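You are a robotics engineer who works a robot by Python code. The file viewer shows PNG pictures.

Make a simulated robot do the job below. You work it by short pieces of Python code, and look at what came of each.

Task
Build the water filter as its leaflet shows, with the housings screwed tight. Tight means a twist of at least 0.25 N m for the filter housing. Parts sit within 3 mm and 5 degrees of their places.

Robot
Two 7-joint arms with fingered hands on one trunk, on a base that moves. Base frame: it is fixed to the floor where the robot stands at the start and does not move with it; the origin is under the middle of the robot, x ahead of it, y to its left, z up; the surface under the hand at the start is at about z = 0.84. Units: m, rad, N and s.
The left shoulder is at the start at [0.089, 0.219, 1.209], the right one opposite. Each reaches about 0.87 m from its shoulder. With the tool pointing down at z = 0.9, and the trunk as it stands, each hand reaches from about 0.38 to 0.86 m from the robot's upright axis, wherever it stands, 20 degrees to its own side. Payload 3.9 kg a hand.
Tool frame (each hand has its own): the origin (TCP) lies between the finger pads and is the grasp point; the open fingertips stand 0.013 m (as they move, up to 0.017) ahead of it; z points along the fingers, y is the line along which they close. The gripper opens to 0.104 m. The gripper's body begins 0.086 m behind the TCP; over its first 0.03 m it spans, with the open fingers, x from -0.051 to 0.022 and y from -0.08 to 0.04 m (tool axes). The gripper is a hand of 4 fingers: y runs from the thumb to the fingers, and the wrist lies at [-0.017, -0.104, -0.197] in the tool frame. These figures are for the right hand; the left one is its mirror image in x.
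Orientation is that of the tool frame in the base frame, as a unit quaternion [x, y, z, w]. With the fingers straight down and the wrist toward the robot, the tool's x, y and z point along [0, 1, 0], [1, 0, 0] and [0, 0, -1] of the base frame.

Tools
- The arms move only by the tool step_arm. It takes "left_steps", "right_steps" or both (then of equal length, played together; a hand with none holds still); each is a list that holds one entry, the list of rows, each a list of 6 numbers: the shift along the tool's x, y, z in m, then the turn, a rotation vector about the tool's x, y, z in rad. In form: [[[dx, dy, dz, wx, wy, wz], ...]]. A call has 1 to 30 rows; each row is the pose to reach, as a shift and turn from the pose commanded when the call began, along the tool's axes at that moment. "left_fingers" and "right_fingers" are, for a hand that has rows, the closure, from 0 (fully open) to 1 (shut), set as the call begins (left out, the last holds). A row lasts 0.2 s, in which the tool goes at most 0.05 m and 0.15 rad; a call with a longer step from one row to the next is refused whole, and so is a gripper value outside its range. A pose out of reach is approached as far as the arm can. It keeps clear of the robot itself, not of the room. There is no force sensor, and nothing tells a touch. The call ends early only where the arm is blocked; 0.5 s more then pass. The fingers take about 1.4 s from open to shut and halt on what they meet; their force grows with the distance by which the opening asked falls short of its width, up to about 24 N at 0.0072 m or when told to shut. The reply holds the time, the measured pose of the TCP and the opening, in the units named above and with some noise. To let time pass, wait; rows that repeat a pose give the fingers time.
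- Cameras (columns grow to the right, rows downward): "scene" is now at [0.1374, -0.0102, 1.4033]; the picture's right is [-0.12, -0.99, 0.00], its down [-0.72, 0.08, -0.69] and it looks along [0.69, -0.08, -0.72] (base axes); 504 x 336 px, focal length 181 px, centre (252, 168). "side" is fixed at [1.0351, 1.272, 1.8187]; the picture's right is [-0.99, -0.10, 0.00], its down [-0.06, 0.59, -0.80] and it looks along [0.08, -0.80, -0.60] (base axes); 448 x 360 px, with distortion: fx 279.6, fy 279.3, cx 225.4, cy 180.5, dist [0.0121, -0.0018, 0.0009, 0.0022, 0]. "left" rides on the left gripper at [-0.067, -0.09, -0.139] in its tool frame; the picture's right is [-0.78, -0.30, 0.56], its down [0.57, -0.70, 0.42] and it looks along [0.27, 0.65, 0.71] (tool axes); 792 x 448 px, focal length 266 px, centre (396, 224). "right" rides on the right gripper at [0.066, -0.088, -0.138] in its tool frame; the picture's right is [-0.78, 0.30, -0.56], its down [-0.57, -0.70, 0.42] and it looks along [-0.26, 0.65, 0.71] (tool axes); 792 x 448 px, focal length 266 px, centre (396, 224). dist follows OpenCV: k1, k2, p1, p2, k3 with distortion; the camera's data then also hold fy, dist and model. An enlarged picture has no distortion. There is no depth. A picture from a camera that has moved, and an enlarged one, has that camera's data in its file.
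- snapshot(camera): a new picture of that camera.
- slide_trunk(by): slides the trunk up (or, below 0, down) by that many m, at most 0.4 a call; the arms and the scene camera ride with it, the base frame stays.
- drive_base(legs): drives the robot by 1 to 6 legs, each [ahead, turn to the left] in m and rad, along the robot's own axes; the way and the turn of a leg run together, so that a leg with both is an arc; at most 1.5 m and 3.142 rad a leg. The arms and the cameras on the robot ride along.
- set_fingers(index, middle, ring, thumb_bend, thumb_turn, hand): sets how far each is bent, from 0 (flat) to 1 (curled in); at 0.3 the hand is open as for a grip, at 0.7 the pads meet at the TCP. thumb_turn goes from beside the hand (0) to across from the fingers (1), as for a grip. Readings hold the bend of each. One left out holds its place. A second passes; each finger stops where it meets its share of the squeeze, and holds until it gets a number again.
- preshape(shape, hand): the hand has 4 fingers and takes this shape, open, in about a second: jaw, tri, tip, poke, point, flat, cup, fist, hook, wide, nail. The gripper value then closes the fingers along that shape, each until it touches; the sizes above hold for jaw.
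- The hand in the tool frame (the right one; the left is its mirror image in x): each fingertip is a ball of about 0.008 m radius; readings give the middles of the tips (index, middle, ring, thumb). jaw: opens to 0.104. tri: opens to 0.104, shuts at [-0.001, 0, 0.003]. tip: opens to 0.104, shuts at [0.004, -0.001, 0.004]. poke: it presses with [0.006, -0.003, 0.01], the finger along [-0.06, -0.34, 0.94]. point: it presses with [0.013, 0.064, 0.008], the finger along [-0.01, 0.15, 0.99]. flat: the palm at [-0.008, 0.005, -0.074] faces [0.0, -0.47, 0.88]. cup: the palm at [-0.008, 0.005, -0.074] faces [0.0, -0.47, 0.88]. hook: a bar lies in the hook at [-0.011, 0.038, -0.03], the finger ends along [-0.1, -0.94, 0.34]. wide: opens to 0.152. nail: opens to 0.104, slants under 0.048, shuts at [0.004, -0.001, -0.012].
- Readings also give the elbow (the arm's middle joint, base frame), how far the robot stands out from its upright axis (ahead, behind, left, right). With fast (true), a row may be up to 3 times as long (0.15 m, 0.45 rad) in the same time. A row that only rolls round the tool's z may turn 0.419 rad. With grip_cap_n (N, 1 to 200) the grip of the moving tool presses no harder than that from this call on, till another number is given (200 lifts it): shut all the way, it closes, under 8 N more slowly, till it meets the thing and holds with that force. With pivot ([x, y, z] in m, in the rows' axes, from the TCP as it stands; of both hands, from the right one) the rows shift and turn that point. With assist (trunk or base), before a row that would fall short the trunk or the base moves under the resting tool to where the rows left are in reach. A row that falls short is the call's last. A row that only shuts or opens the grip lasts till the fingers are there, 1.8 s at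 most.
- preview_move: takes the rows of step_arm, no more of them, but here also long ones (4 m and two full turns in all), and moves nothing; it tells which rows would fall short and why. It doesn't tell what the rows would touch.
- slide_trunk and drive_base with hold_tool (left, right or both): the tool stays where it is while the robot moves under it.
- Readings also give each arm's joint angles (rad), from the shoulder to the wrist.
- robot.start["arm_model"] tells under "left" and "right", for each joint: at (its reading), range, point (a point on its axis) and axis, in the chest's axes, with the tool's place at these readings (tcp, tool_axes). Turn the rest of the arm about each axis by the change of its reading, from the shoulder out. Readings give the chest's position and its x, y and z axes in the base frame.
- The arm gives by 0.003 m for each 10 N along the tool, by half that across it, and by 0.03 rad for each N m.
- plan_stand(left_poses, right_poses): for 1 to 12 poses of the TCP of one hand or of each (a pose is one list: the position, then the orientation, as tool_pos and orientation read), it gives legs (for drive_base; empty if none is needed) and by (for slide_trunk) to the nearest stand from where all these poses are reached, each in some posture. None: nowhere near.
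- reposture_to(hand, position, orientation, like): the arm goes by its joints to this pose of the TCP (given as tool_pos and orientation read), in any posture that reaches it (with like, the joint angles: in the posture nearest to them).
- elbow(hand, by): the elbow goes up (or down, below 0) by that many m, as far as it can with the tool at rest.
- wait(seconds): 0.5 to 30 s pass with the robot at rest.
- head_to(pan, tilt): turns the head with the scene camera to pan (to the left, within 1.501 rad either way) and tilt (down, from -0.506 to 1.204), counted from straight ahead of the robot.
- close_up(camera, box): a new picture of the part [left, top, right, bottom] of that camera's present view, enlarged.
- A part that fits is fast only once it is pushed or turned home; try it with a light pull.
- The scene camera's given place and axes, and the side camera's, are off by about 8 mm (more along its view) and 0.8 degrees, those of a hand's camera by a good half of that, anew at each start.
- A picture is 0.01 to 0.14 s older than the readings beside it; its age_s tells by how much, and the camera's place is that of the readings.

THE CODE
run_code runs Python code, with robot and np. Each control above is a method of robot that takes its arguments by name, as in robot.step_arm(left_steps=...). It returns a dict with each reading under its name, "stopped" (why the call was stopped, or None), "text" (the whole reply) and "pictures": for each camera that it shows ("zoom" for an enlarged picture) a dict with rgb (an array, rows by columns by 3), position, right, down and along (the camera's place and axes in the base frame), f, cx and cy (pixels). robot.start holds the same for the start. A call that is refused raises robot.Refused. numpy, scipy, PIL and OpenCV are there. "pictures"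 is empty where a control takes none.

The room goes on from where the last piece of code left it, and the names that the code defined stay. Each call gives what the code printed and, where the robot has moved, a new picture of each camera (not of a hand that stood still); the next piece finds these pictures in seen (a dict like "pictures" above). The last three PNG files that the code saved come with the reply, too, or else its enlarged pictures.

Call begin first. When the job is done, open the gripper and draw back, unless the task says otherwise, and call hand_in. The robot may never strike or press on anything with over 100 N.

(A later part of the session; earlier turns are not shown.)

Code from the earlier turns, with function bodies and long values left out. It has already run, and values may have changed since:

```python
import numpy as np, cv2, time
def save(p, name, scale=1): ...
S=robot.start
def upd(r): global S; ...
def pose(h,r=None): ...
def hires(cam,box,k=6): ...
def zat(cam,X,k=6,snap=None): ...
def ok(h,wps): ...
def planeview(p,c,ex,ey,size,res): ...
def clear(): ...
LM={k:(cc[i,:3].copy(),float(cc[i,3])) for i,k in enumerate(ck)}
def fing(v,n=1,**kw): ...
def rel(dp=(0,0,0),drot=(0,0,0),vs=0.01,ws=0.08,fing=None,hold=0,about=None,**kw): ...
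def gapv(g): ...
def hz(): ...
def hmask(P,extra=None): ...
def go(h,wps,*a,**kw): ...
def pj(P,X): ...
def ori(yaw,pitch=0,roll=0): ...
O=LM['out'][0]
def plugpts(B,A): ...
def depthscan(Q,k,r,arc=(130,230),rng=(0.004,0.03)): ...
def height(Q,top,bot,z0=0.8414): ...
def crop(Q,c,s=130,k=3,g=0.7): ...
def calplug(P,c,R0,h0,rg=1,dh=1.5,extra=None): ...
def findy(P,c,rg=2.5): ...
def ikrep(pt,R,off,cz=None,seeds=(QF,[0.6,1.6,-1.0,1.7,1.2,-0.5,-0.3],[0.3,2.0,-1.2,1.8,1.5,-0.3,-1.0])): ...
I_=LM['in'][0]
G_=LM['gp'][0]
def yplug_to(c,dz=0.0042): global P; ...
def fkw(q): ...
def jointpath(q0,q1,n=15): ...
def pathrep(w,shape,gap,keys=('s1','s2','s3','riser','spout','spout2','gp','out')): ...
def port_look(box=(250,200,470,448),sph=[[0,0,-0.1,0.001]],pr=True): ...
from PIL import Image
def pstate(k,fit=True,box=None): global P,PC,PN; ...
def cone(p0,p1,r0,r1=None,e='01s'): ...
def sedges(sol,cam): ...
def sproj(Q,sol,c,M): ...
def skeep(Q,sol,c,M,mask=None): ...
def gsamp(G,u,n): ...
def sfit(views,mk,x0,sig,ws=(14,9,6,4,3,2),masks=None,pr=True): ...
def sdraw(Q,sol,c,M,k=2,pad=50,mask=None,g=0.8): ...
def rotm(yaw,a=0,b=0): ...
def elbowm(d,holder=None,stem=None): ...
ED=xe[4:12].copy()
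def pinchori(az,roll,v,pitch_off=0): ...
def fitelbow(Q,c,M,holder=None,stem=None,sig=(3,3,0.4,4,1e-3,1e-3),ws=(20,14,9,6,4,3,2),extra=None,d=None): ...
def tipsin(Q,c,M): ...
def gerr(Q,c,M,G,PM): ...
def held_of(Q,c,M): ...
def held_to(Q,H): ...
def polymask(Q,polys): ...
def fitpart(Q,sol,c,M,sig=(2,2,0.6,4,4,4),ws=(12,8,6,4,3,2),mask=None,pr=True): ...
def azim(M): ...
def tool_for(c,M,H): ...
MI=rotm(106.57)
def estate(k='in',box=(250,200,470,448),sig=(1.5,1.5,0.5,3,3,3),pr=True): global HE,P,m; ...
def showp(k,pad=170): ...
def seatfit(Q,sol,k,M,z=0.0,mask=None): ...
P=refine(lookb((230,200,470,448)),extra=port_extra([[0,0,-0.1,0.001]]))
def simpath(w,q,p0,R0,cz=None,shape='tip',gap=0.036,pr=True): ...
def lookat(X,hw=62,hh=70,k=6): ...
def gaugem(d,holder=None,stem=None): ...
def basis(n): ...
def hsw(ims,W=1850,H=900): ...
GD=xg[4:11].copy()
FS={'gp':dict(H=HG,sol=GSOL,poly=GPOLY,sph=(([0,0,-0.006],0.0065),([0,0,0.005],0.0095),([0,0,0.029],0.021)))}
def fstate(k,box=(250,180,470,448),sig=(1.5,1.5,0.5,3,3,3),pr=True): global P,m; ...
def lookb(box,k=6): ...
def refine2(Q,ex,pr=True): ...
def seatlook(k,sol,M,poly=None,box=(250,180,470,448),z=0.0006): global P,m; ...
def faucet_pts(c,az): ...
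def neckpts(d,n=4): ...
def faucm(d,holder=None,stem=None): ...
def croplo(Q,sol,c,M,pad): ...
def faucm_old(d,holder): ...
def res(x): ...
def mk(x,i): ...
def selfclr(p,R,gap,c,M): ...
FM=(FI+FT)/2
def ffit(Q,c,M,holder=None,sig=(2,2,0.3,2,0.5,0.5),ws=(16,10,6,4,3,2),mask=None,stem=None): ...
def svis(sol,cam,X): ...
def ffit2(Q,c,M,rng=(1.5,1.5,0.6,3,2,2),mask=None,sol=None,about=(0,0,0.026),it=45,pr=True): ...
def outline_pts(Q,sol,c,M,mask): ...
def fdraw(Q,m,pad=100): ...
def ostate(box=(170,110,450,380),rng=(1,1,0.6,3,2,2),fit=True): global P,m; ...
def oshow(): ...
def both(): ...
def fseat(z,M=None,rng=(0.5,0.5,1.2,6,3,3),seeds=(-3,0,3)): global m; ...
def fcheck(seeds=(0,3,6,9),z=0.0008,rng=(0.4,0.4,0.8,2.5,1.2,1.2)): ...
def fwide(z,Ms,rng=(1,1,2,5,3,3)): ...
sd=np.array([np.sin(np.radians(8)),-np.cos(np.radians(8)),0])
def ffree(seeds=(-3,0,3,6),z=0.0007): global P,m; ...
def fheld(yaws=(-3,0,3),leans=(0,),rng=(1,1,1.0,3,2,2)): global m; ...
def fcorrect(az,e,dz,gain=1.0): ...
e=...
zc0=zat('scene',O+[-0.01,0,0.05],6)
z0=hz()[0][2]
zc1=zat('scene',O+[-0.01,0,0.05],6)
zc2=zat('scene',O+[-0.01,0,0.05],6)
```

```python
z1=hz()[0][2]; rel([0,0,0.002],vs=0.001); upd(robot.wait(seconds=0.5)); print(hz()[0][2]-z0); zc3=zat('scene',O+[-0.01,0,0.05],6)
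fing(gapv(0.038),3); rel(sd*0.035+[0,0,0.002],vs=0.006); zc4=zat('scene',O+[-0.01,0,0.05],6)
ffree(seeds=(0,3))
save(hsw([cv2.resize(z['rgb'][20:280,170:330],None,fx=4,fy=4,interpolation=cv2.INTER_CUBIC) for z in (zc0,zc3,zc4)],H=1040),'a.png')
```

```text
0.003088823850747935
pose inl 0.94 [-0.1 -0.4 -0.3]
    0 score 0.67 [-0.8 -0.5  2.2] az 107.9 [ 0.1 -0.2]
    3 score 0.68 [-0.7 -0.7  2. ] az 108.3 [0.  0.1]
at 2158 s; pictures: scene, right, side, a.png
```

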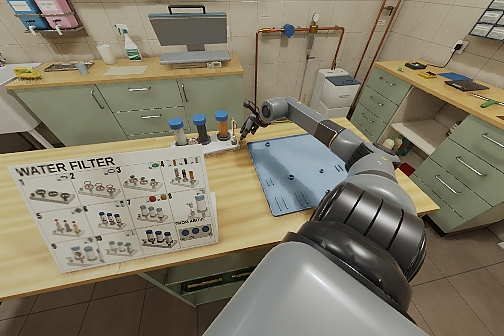

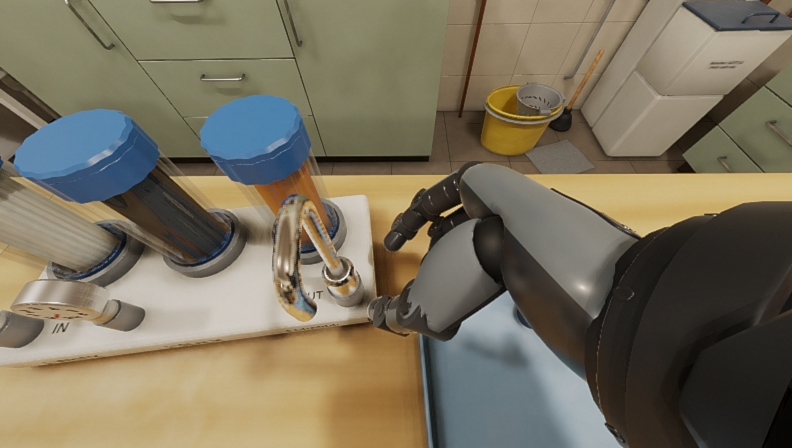

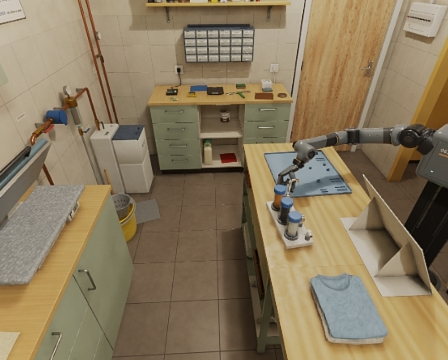

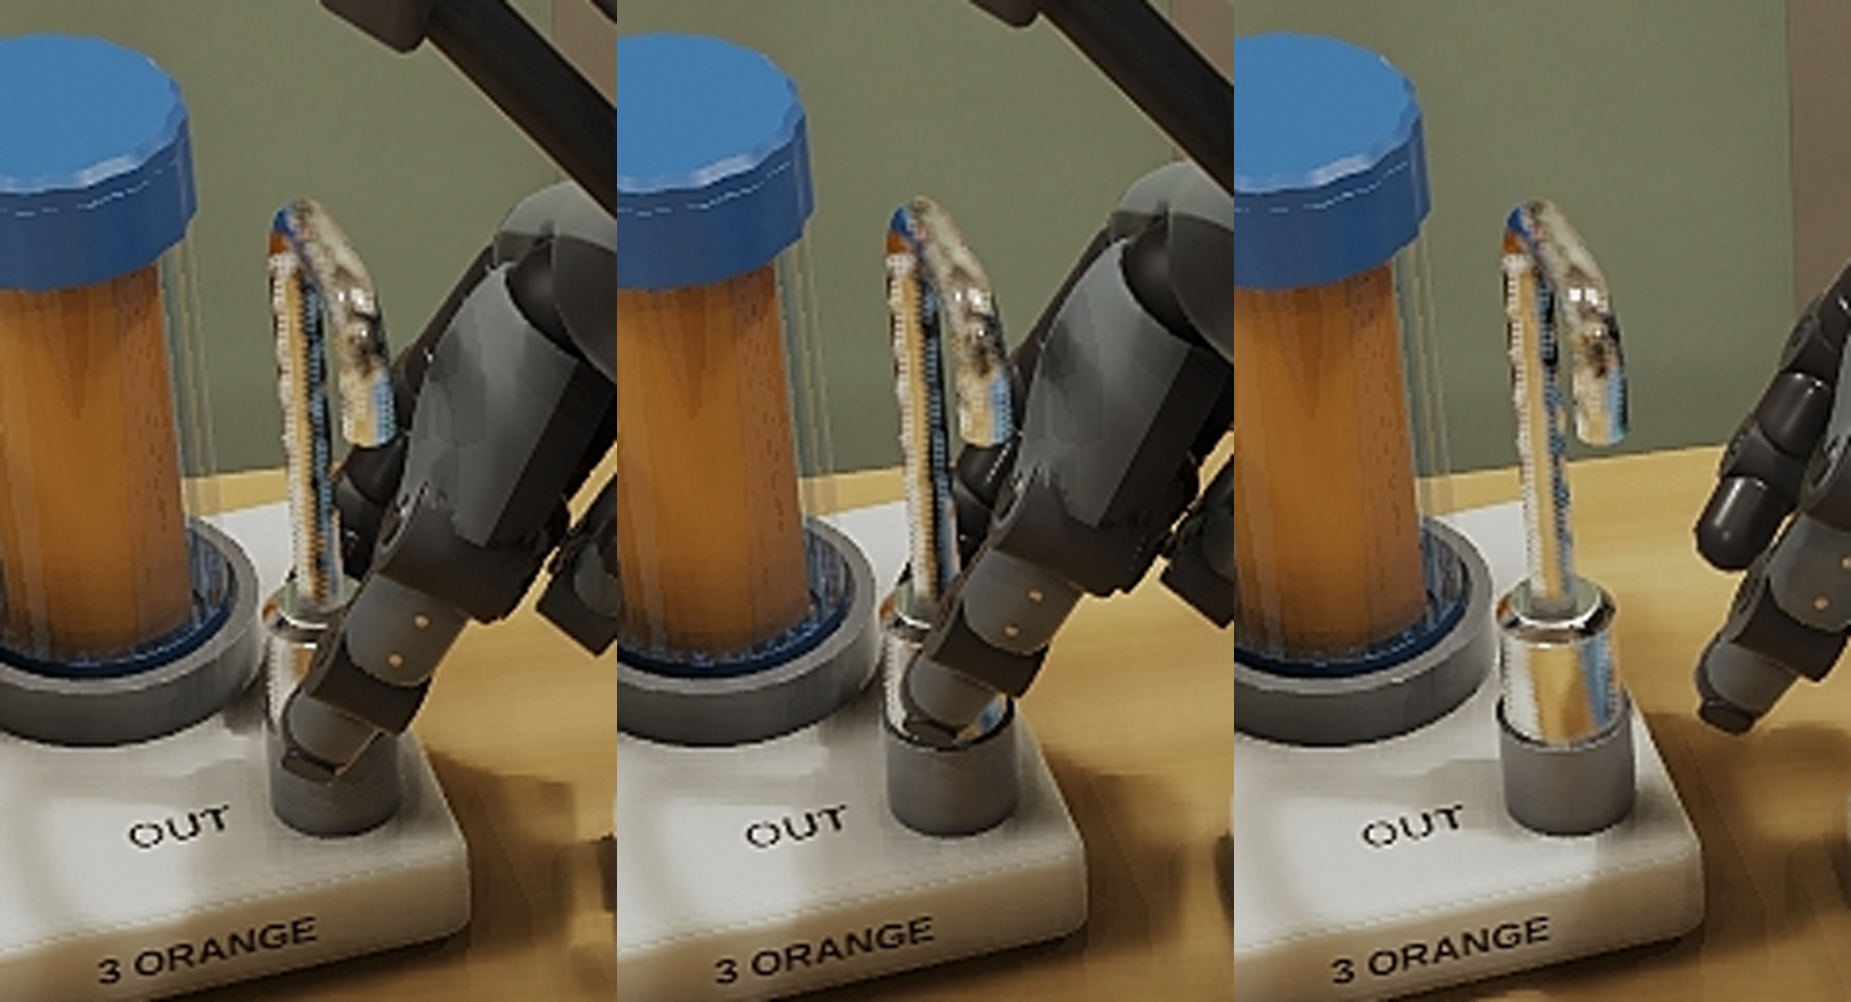

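```python
t,R=pose('right'); Rv=ori(-10,0,-10)
w=[(t+[0.002,-0.05,0.02],R),(np.array([0.83,0.0,1.02]),R),(np.array([0.81,0.03,1.10]),Rv),(np.array([0.80,0.16,1.11]),ori(-5,0,-10))]
simpath(w,S['right_joint angles'],t,R,gap=0.04)
if ok('right',w):
    go('right',w,vs=0.025,ws=0.08); print(clear())
    s=robot.snapshot(camera='right')['pictures']['right']; print(pj(s,np.array([I_,G_,O,LM['s1'][0]+[0,0,0.11],LM['s3'][0]+[0,0,0.11]])))
Image.fromarray(np.zeros((10,10,3),np.uint8)).save('x.png')
```

```text
[0.845 0.045 0.932] [-0.18  1.24  0.29  1.36 -1.77  0.91 -2.35] m 0.65 dq 0.02 leaf 0.306 hand 0.236 clr 51s3 el [ 0.46 -0.24  1.09]
[0.83 0.   1.02] [-0.38  1.31  0.6   1.43 -1.66  1.07 -2.39] m 0.62 dq 0.03 leaf 0.343 hand 0.261 clr 100s3 el [ 0.44 -0.27  1.13]
[0.81 0.03 1.1 ] [-0.43  1.69  0.66  1.56 -1.86  1.3  -2.16] m 0.65 dq 0.04 leaf 0.318 hand 0.230 clr 144s3 el [ 0.47 -0.25  1.23]
[0.8  0.16 1.11] [-0.59  2.26  0.48  1.43 -1.41  0.98 -2.01] m 0.30 dq 0.07 leaf 0.263 hand 0.202 clr 113s3 el [ 0.48 -0.15  1.35]
right at [0.799  0.1595 1.1068] err mm [-1.  -0.5 -3.2] deg [-0.03 -0.46 -0.  ] gap 0.0347 t 2162.0
elbow [ 0.479 -0.148  1.346] leaf 0.259 q [-0.586, 2.264, 0.471, 1.436, -1.421, 0.969, -2.0]
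[[105.555  305.673 ]
 [199.3894 311.6941]
 [350.6849 321.2506]
 [147.1954 206.9105]
 [351.1533 242.8384]]
at 2162 s; pictures: scene, right, side, x.png
```

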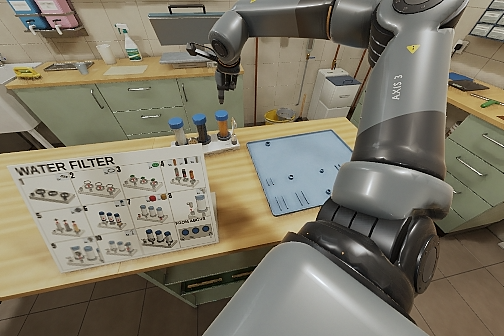

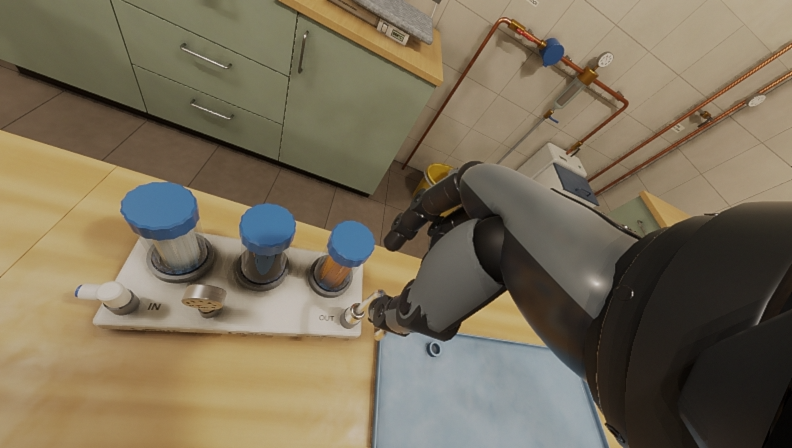

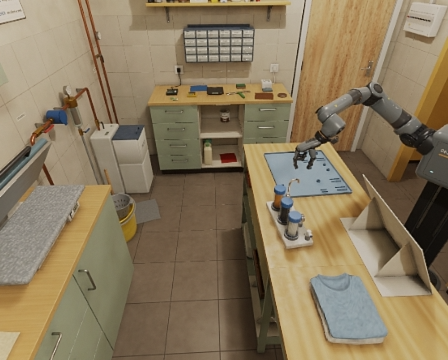

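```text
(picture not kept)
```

```python
go('right',[(np.array([0.80,0.085,1.10]),ori(-5,0,-10))],vs=0.025); print(clear())
Q=lookb((20,150,400,380),4.5); P=refine2(Q,[[0,0,-0.1,0.001]])
ms=[seatfit(P,elbowm(ED),'in',MI,0.0006,hmask(P)),seatfit(P,gaugem(GD),'gp',MI,0.0006,hmask(P))]
m=ffit2(P,O+[0,0,0.001],rotm(108),rng=(0.6,0.6,1.2,3,1,1),about=(0,0,0)); ms.append(m)
save(P,'a.png')
L=hires('scene',[130,195,225,255],6); save(L,'b.png',3)
```

```text
right at [0.8014 0.086  1.0999] err mm [ 1.4  1.  -0.1] deg [-0.01  0.04 -0.12] gap 0.0347 t 2163.2
elbow [ 0.478 -0.221  1.275] leaf 0.289 q [-0.346, 1.89, 0.443, 1.543, -1.684, 1.155, -2.115]
pose inl 0.80 [-1.2  0.5  0.5]
sfit n 106 inl 1.00 [-0.   -0.02 -0.31 -0.    1.16  0.34]
   on axis: [-0.   -0.02  0.29] az 106.6 tilt [ 0.3 -1.2]
sfit n 184 inl 0.96 [-0.06 -0.01  0.01 -0.99  0.38  0.04]
   on axis: [-0.06 -0.01  0.61] az 105.6 tilt [ 0.  -0.4]
   neck fit score 0.72 n 445 c [0.8363 0.1358 0.887 ] az 109.5 tilt [-0.5 -0.1]
at 2164 s; pictures: scene, right, side, a.png, b.png
```

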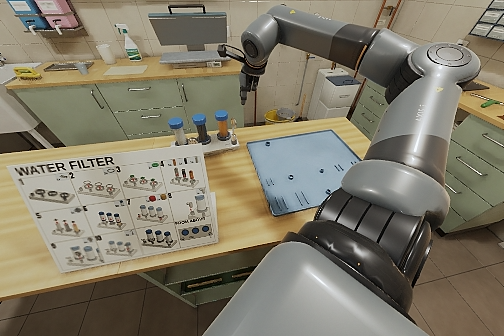

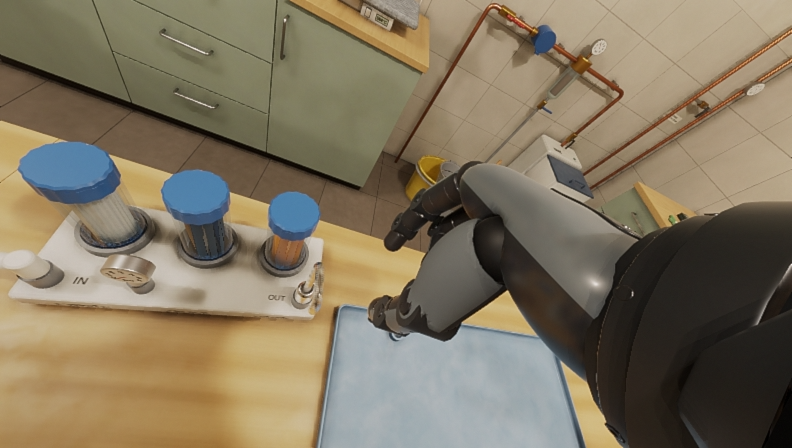

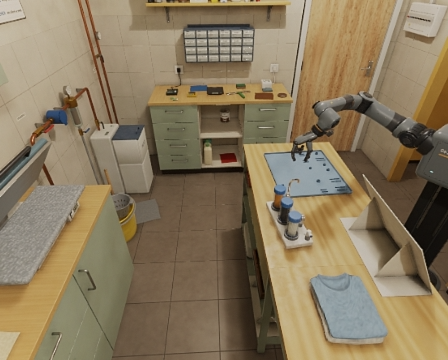

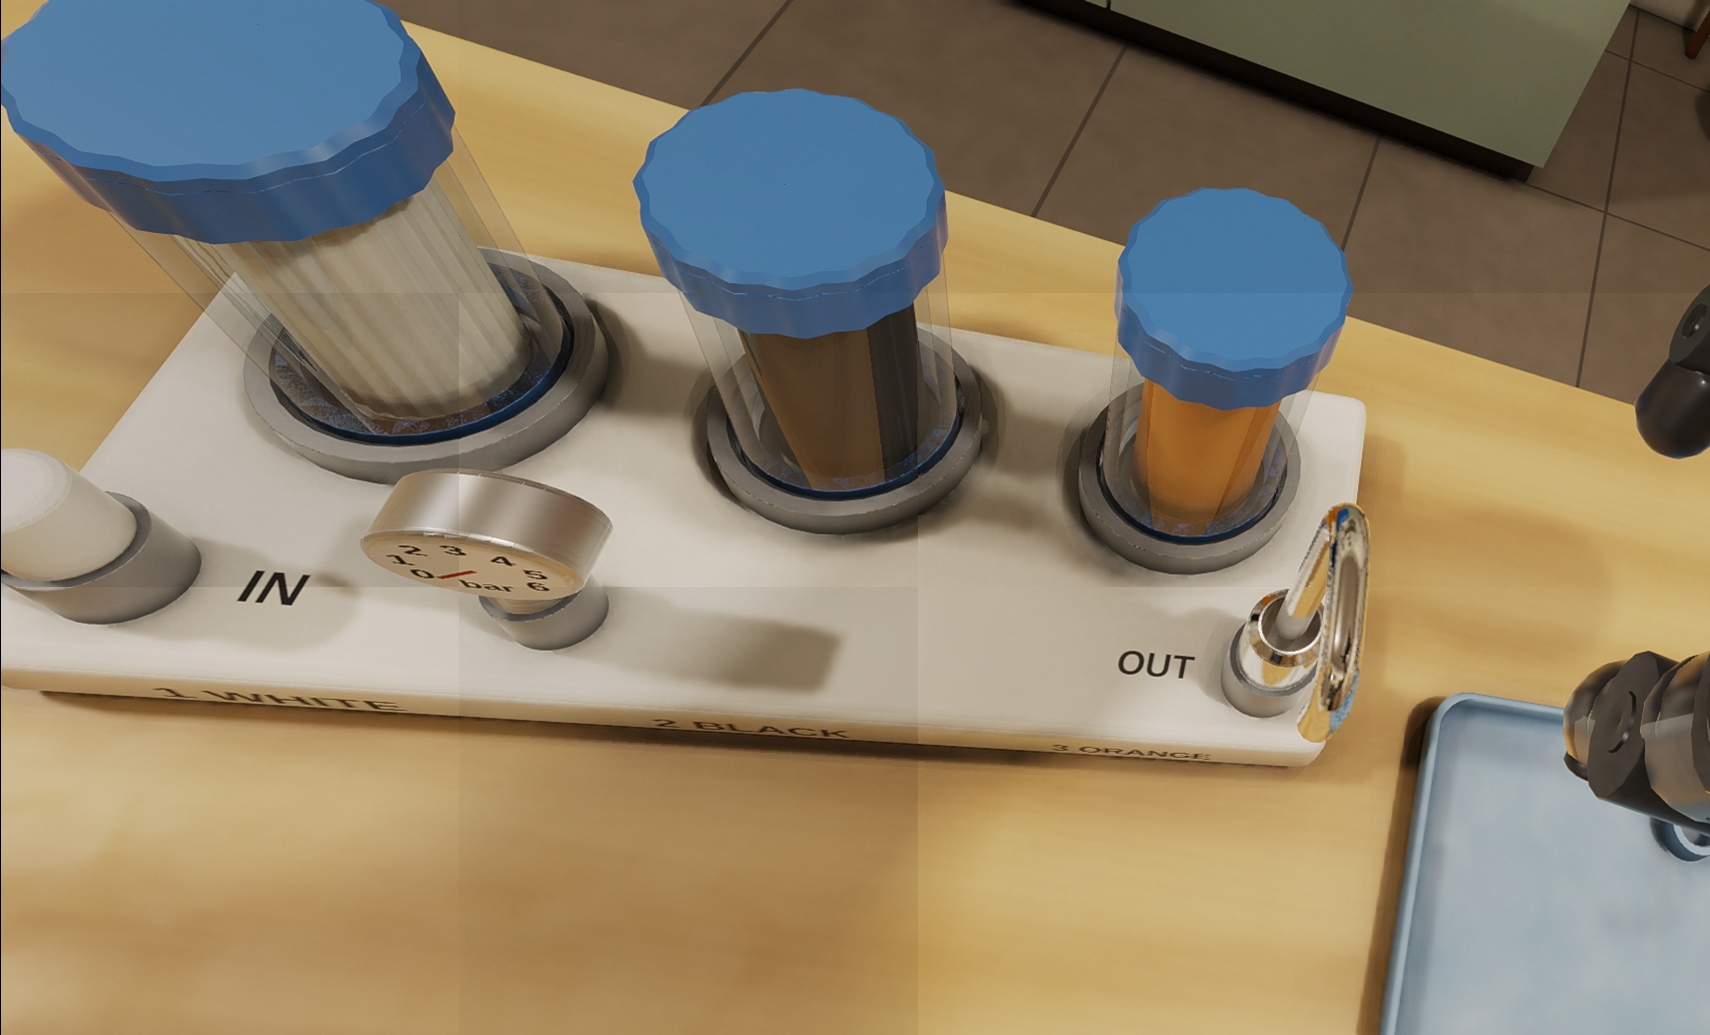

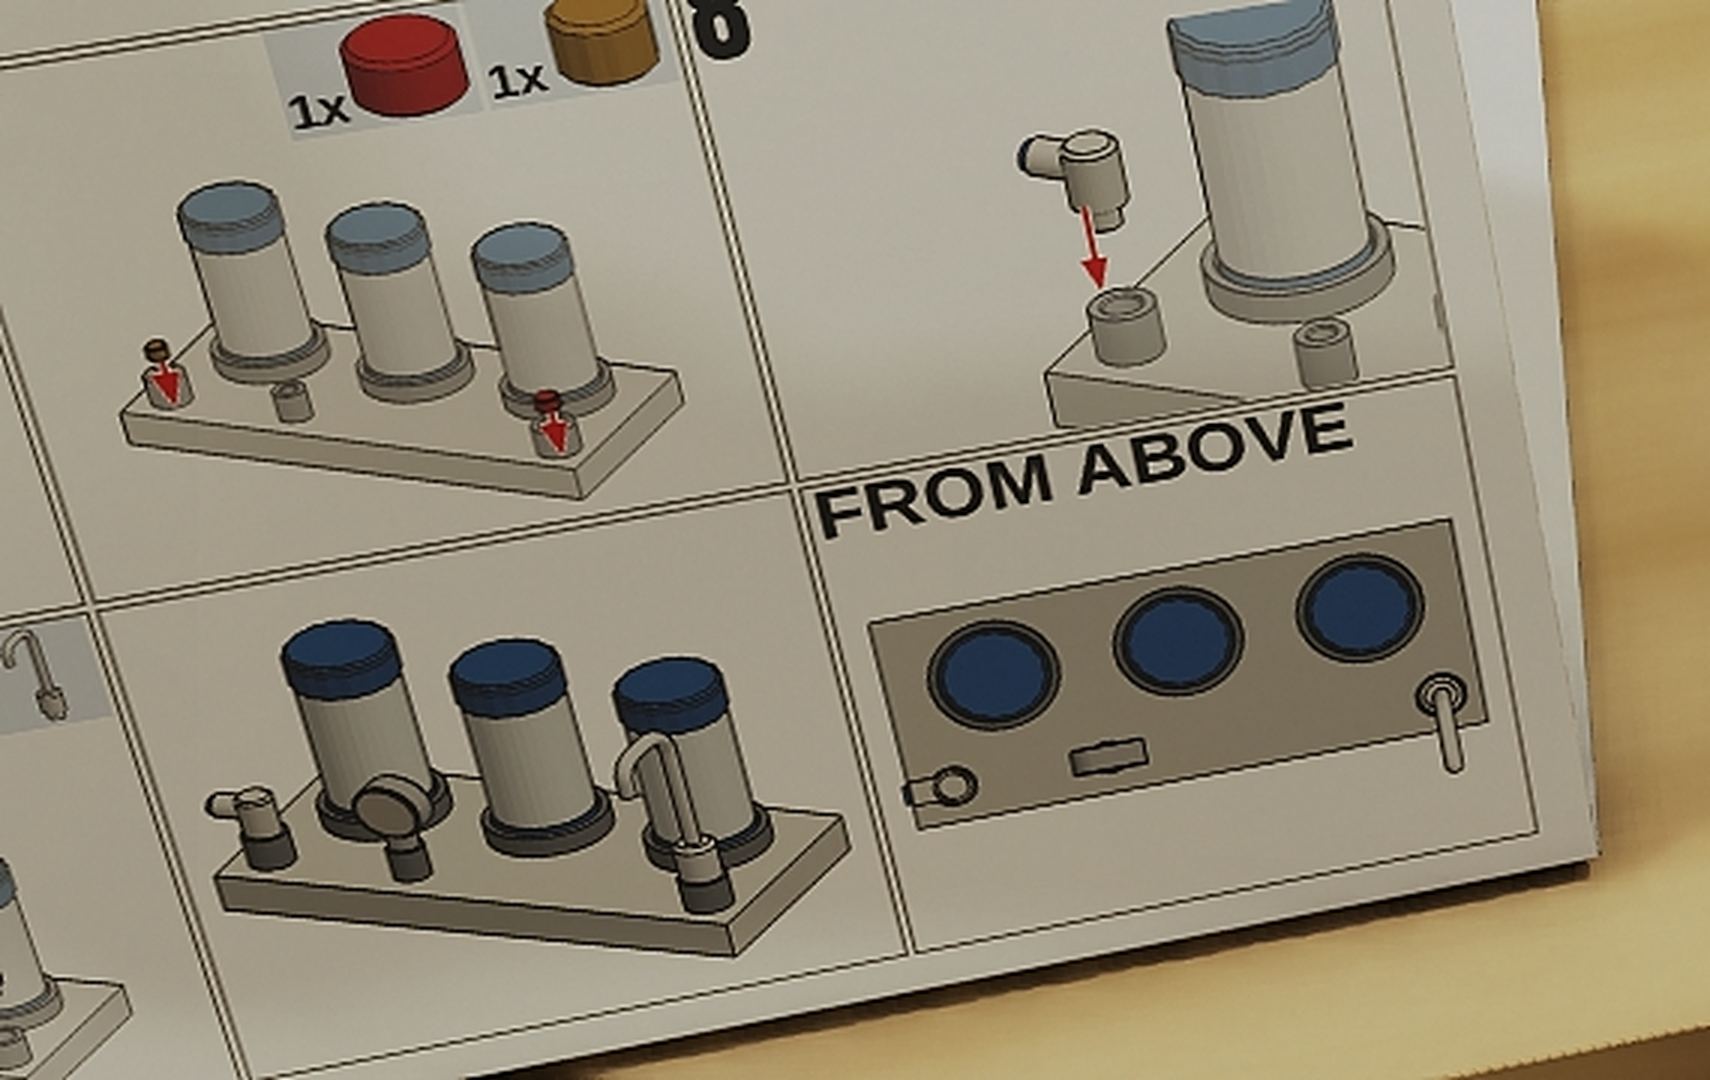

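```python
ims=[]
for pt in (np.array([0.815,0.07,1.04]),np.array([0.83,0.105,1.05])):
    Rv=ori(-5,-8,-25)
    if not ok('right',[(pt,Rv)]): continue
    go('right',[(pt,Rv)],vs=0.02); Q=lookb((110,150,410,400),6); P=refine2(Q,[[*(Rv.T@(O+rotm(108)@np.array(p)-pose('right')[0])),r] for p,r in FS['out']['sph'][1:]])
    m=ffit2(P,O+[0,0,0.0008],rotm(108),rng=(0.3,0.3,0.8,3,0.3,0.3),about=(0,0,0))
    c=O+[0,0,0.1143]+MI@np.array([0,0.022,0]); im=np.ascontiguousarray(planeview(P,c,MI@np.array([-1.,0,0]),MI@np.array([0,1.,0]),0.08,0.0001)); h,w_=im.shape[:2]
    for sgn in (-1,1): cv2.line(im,(w_//2+sgn*42,0),(w_//2+sgn*42,h),(255,0,255),1)
    ims+=[im,fdraw(P,m,60)]
save(hsw(ims,H=800),'a.png'); print(clear())
```

```text
right at [0.8117 0.0664 1.04  ] err mm [-3.3 -3.6  0. ] deg [-0.1   0.06  0.14] gap 0.0347 t 2164.9
pose inl 0.87 [-0.6  1.3  0.2]
   neck fit score 0.64 n 361 c [0.8362 0.1354 0.8878] az 108.1 tilt [-0.1 -0. ]
right at [0.8318 0.1055 1.0502] err mm [1.8 0.5 0.2] deg [-0.01  0.16  0.07] gap 0.0347 t 2166.6
pose inl 0.86 [-0.6  0.7 -0.6]
   neck fit score 0.59 n 442 c [0.8362 0.1356 0.8874] az 108.1 tilt [-0.  -0.3]
elbow [ 0.494 -0.22   1.232] leaf 0.305 q [0.154, 1.744, -0.166, 1.417, -1.506, 0.949, -2.183]
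at 2167 s; pictures: scene, right, side, a.png
```

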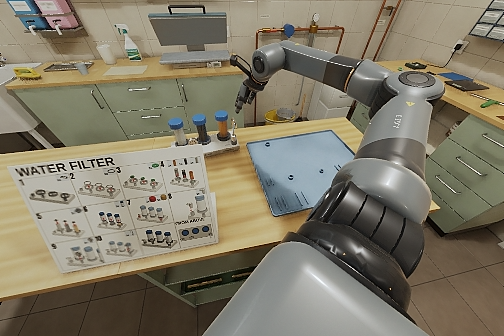

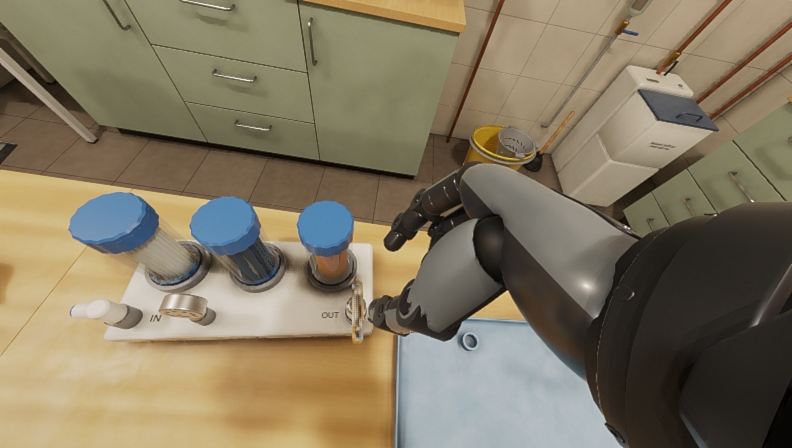

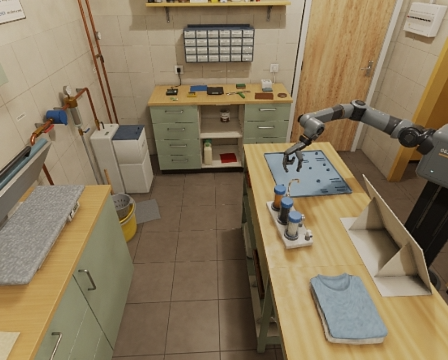

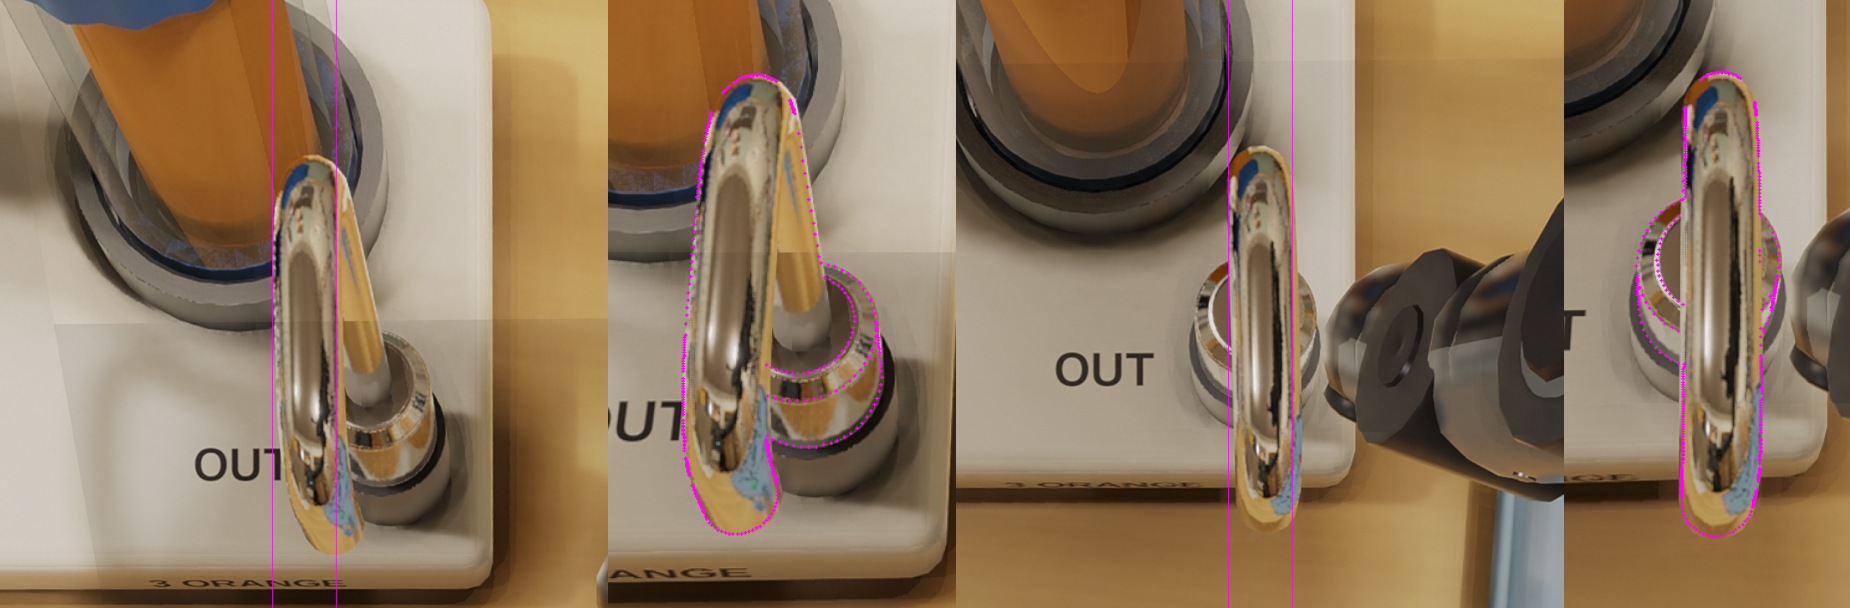

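```python
w=[(np.array([0.81,0.02,1.08]),ori(-8,-4,-18)),(np.array([0.76,-0.14,1.10]),ori(-20,0,-10))]
simpath(w,S['right_joint angles'],*pose('right'))
if ok('right',w): go('right',w,vs=0.025,ws=0.08)
fing(0.0,5,grip_cap_n=200); upd(robot.wait(seconds=2)); print(S['right_finger_gap'],S['left_finger_gap'],hz()[0],clear())
s0=robot.start['pictures']['side']['rgb']; s1=robot.snapshot(camera='side')['pictures']['side']['rgb']
save(hsw([s0,s1],H=720),'a.png')
save(hires('scene',[150,95,375,230],5),'b.png',1.5)
```

```text
[0.81 0.02 1.08] [-0.51  1.59  0.7   1.53 -1.75  1.19 -2.23] m 0.64 dq 0.28 leaf 0.308 hand 0.233 clr 73s3 el [ 0.46 -0.27  1.21]
[ 0.76 -0.14  1.1 ] [-0.78  1.23  1.22  1.75 -2.02  1.49 -2.34] m 0.38 dq 0.07 leaf 0.345 hand 0.250 clr 169s3 el [ 0.38 -0.32  1.15]
right at [ 0.759  -0.1389  1.0998] err mm [-1.   1.1 -0.2] deg [ 0.15 -0.4  -0.06] gap 0.0347 t 2170.0
0.1023 0.1037 [ 0.7605 -0.1382  1.1001] elbow [ 0.329 -0.269  1.356] leaf 0.354 q [0.967, 2.562, -1.349, 1.803, -1.314, 0.782, -2.311]
at 2174 s; pictures: scene, right, side, a.png, b.png
```

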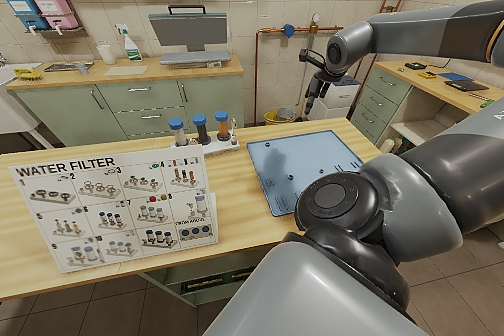

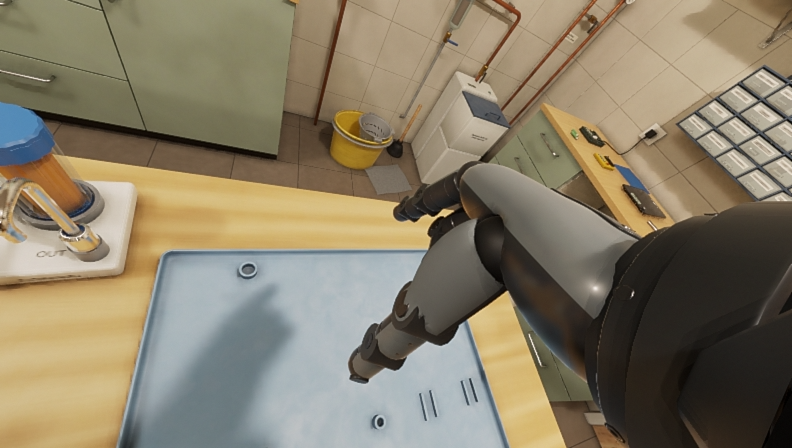

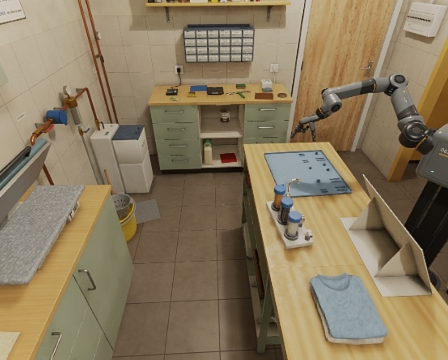

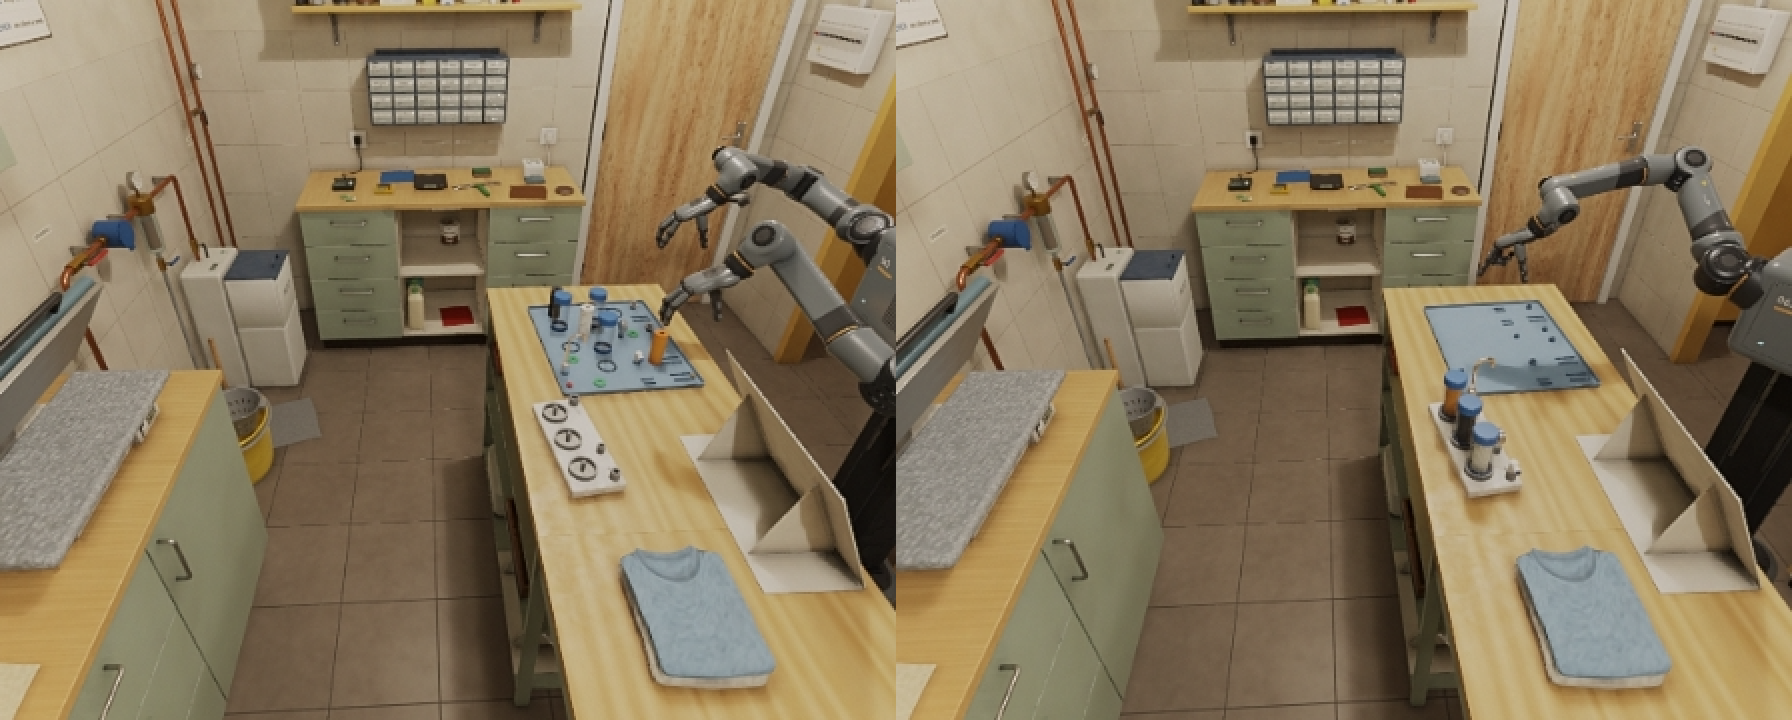

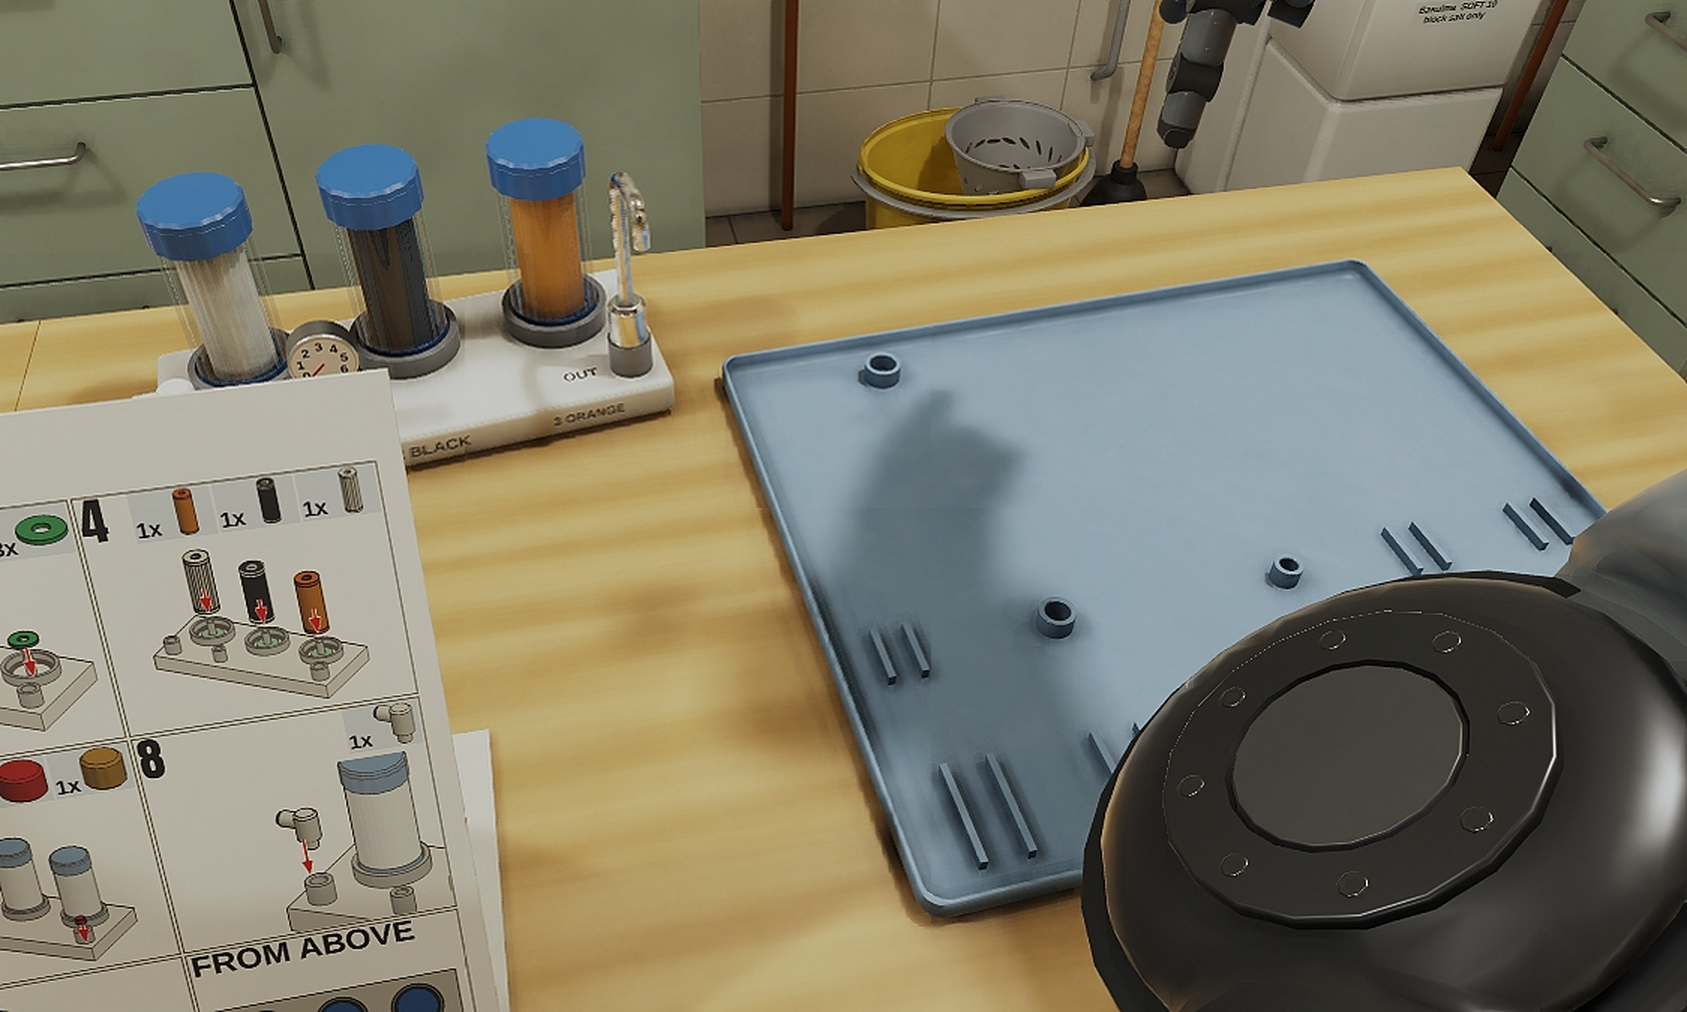

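Request:
hand_in()

```text
Handed in.
```

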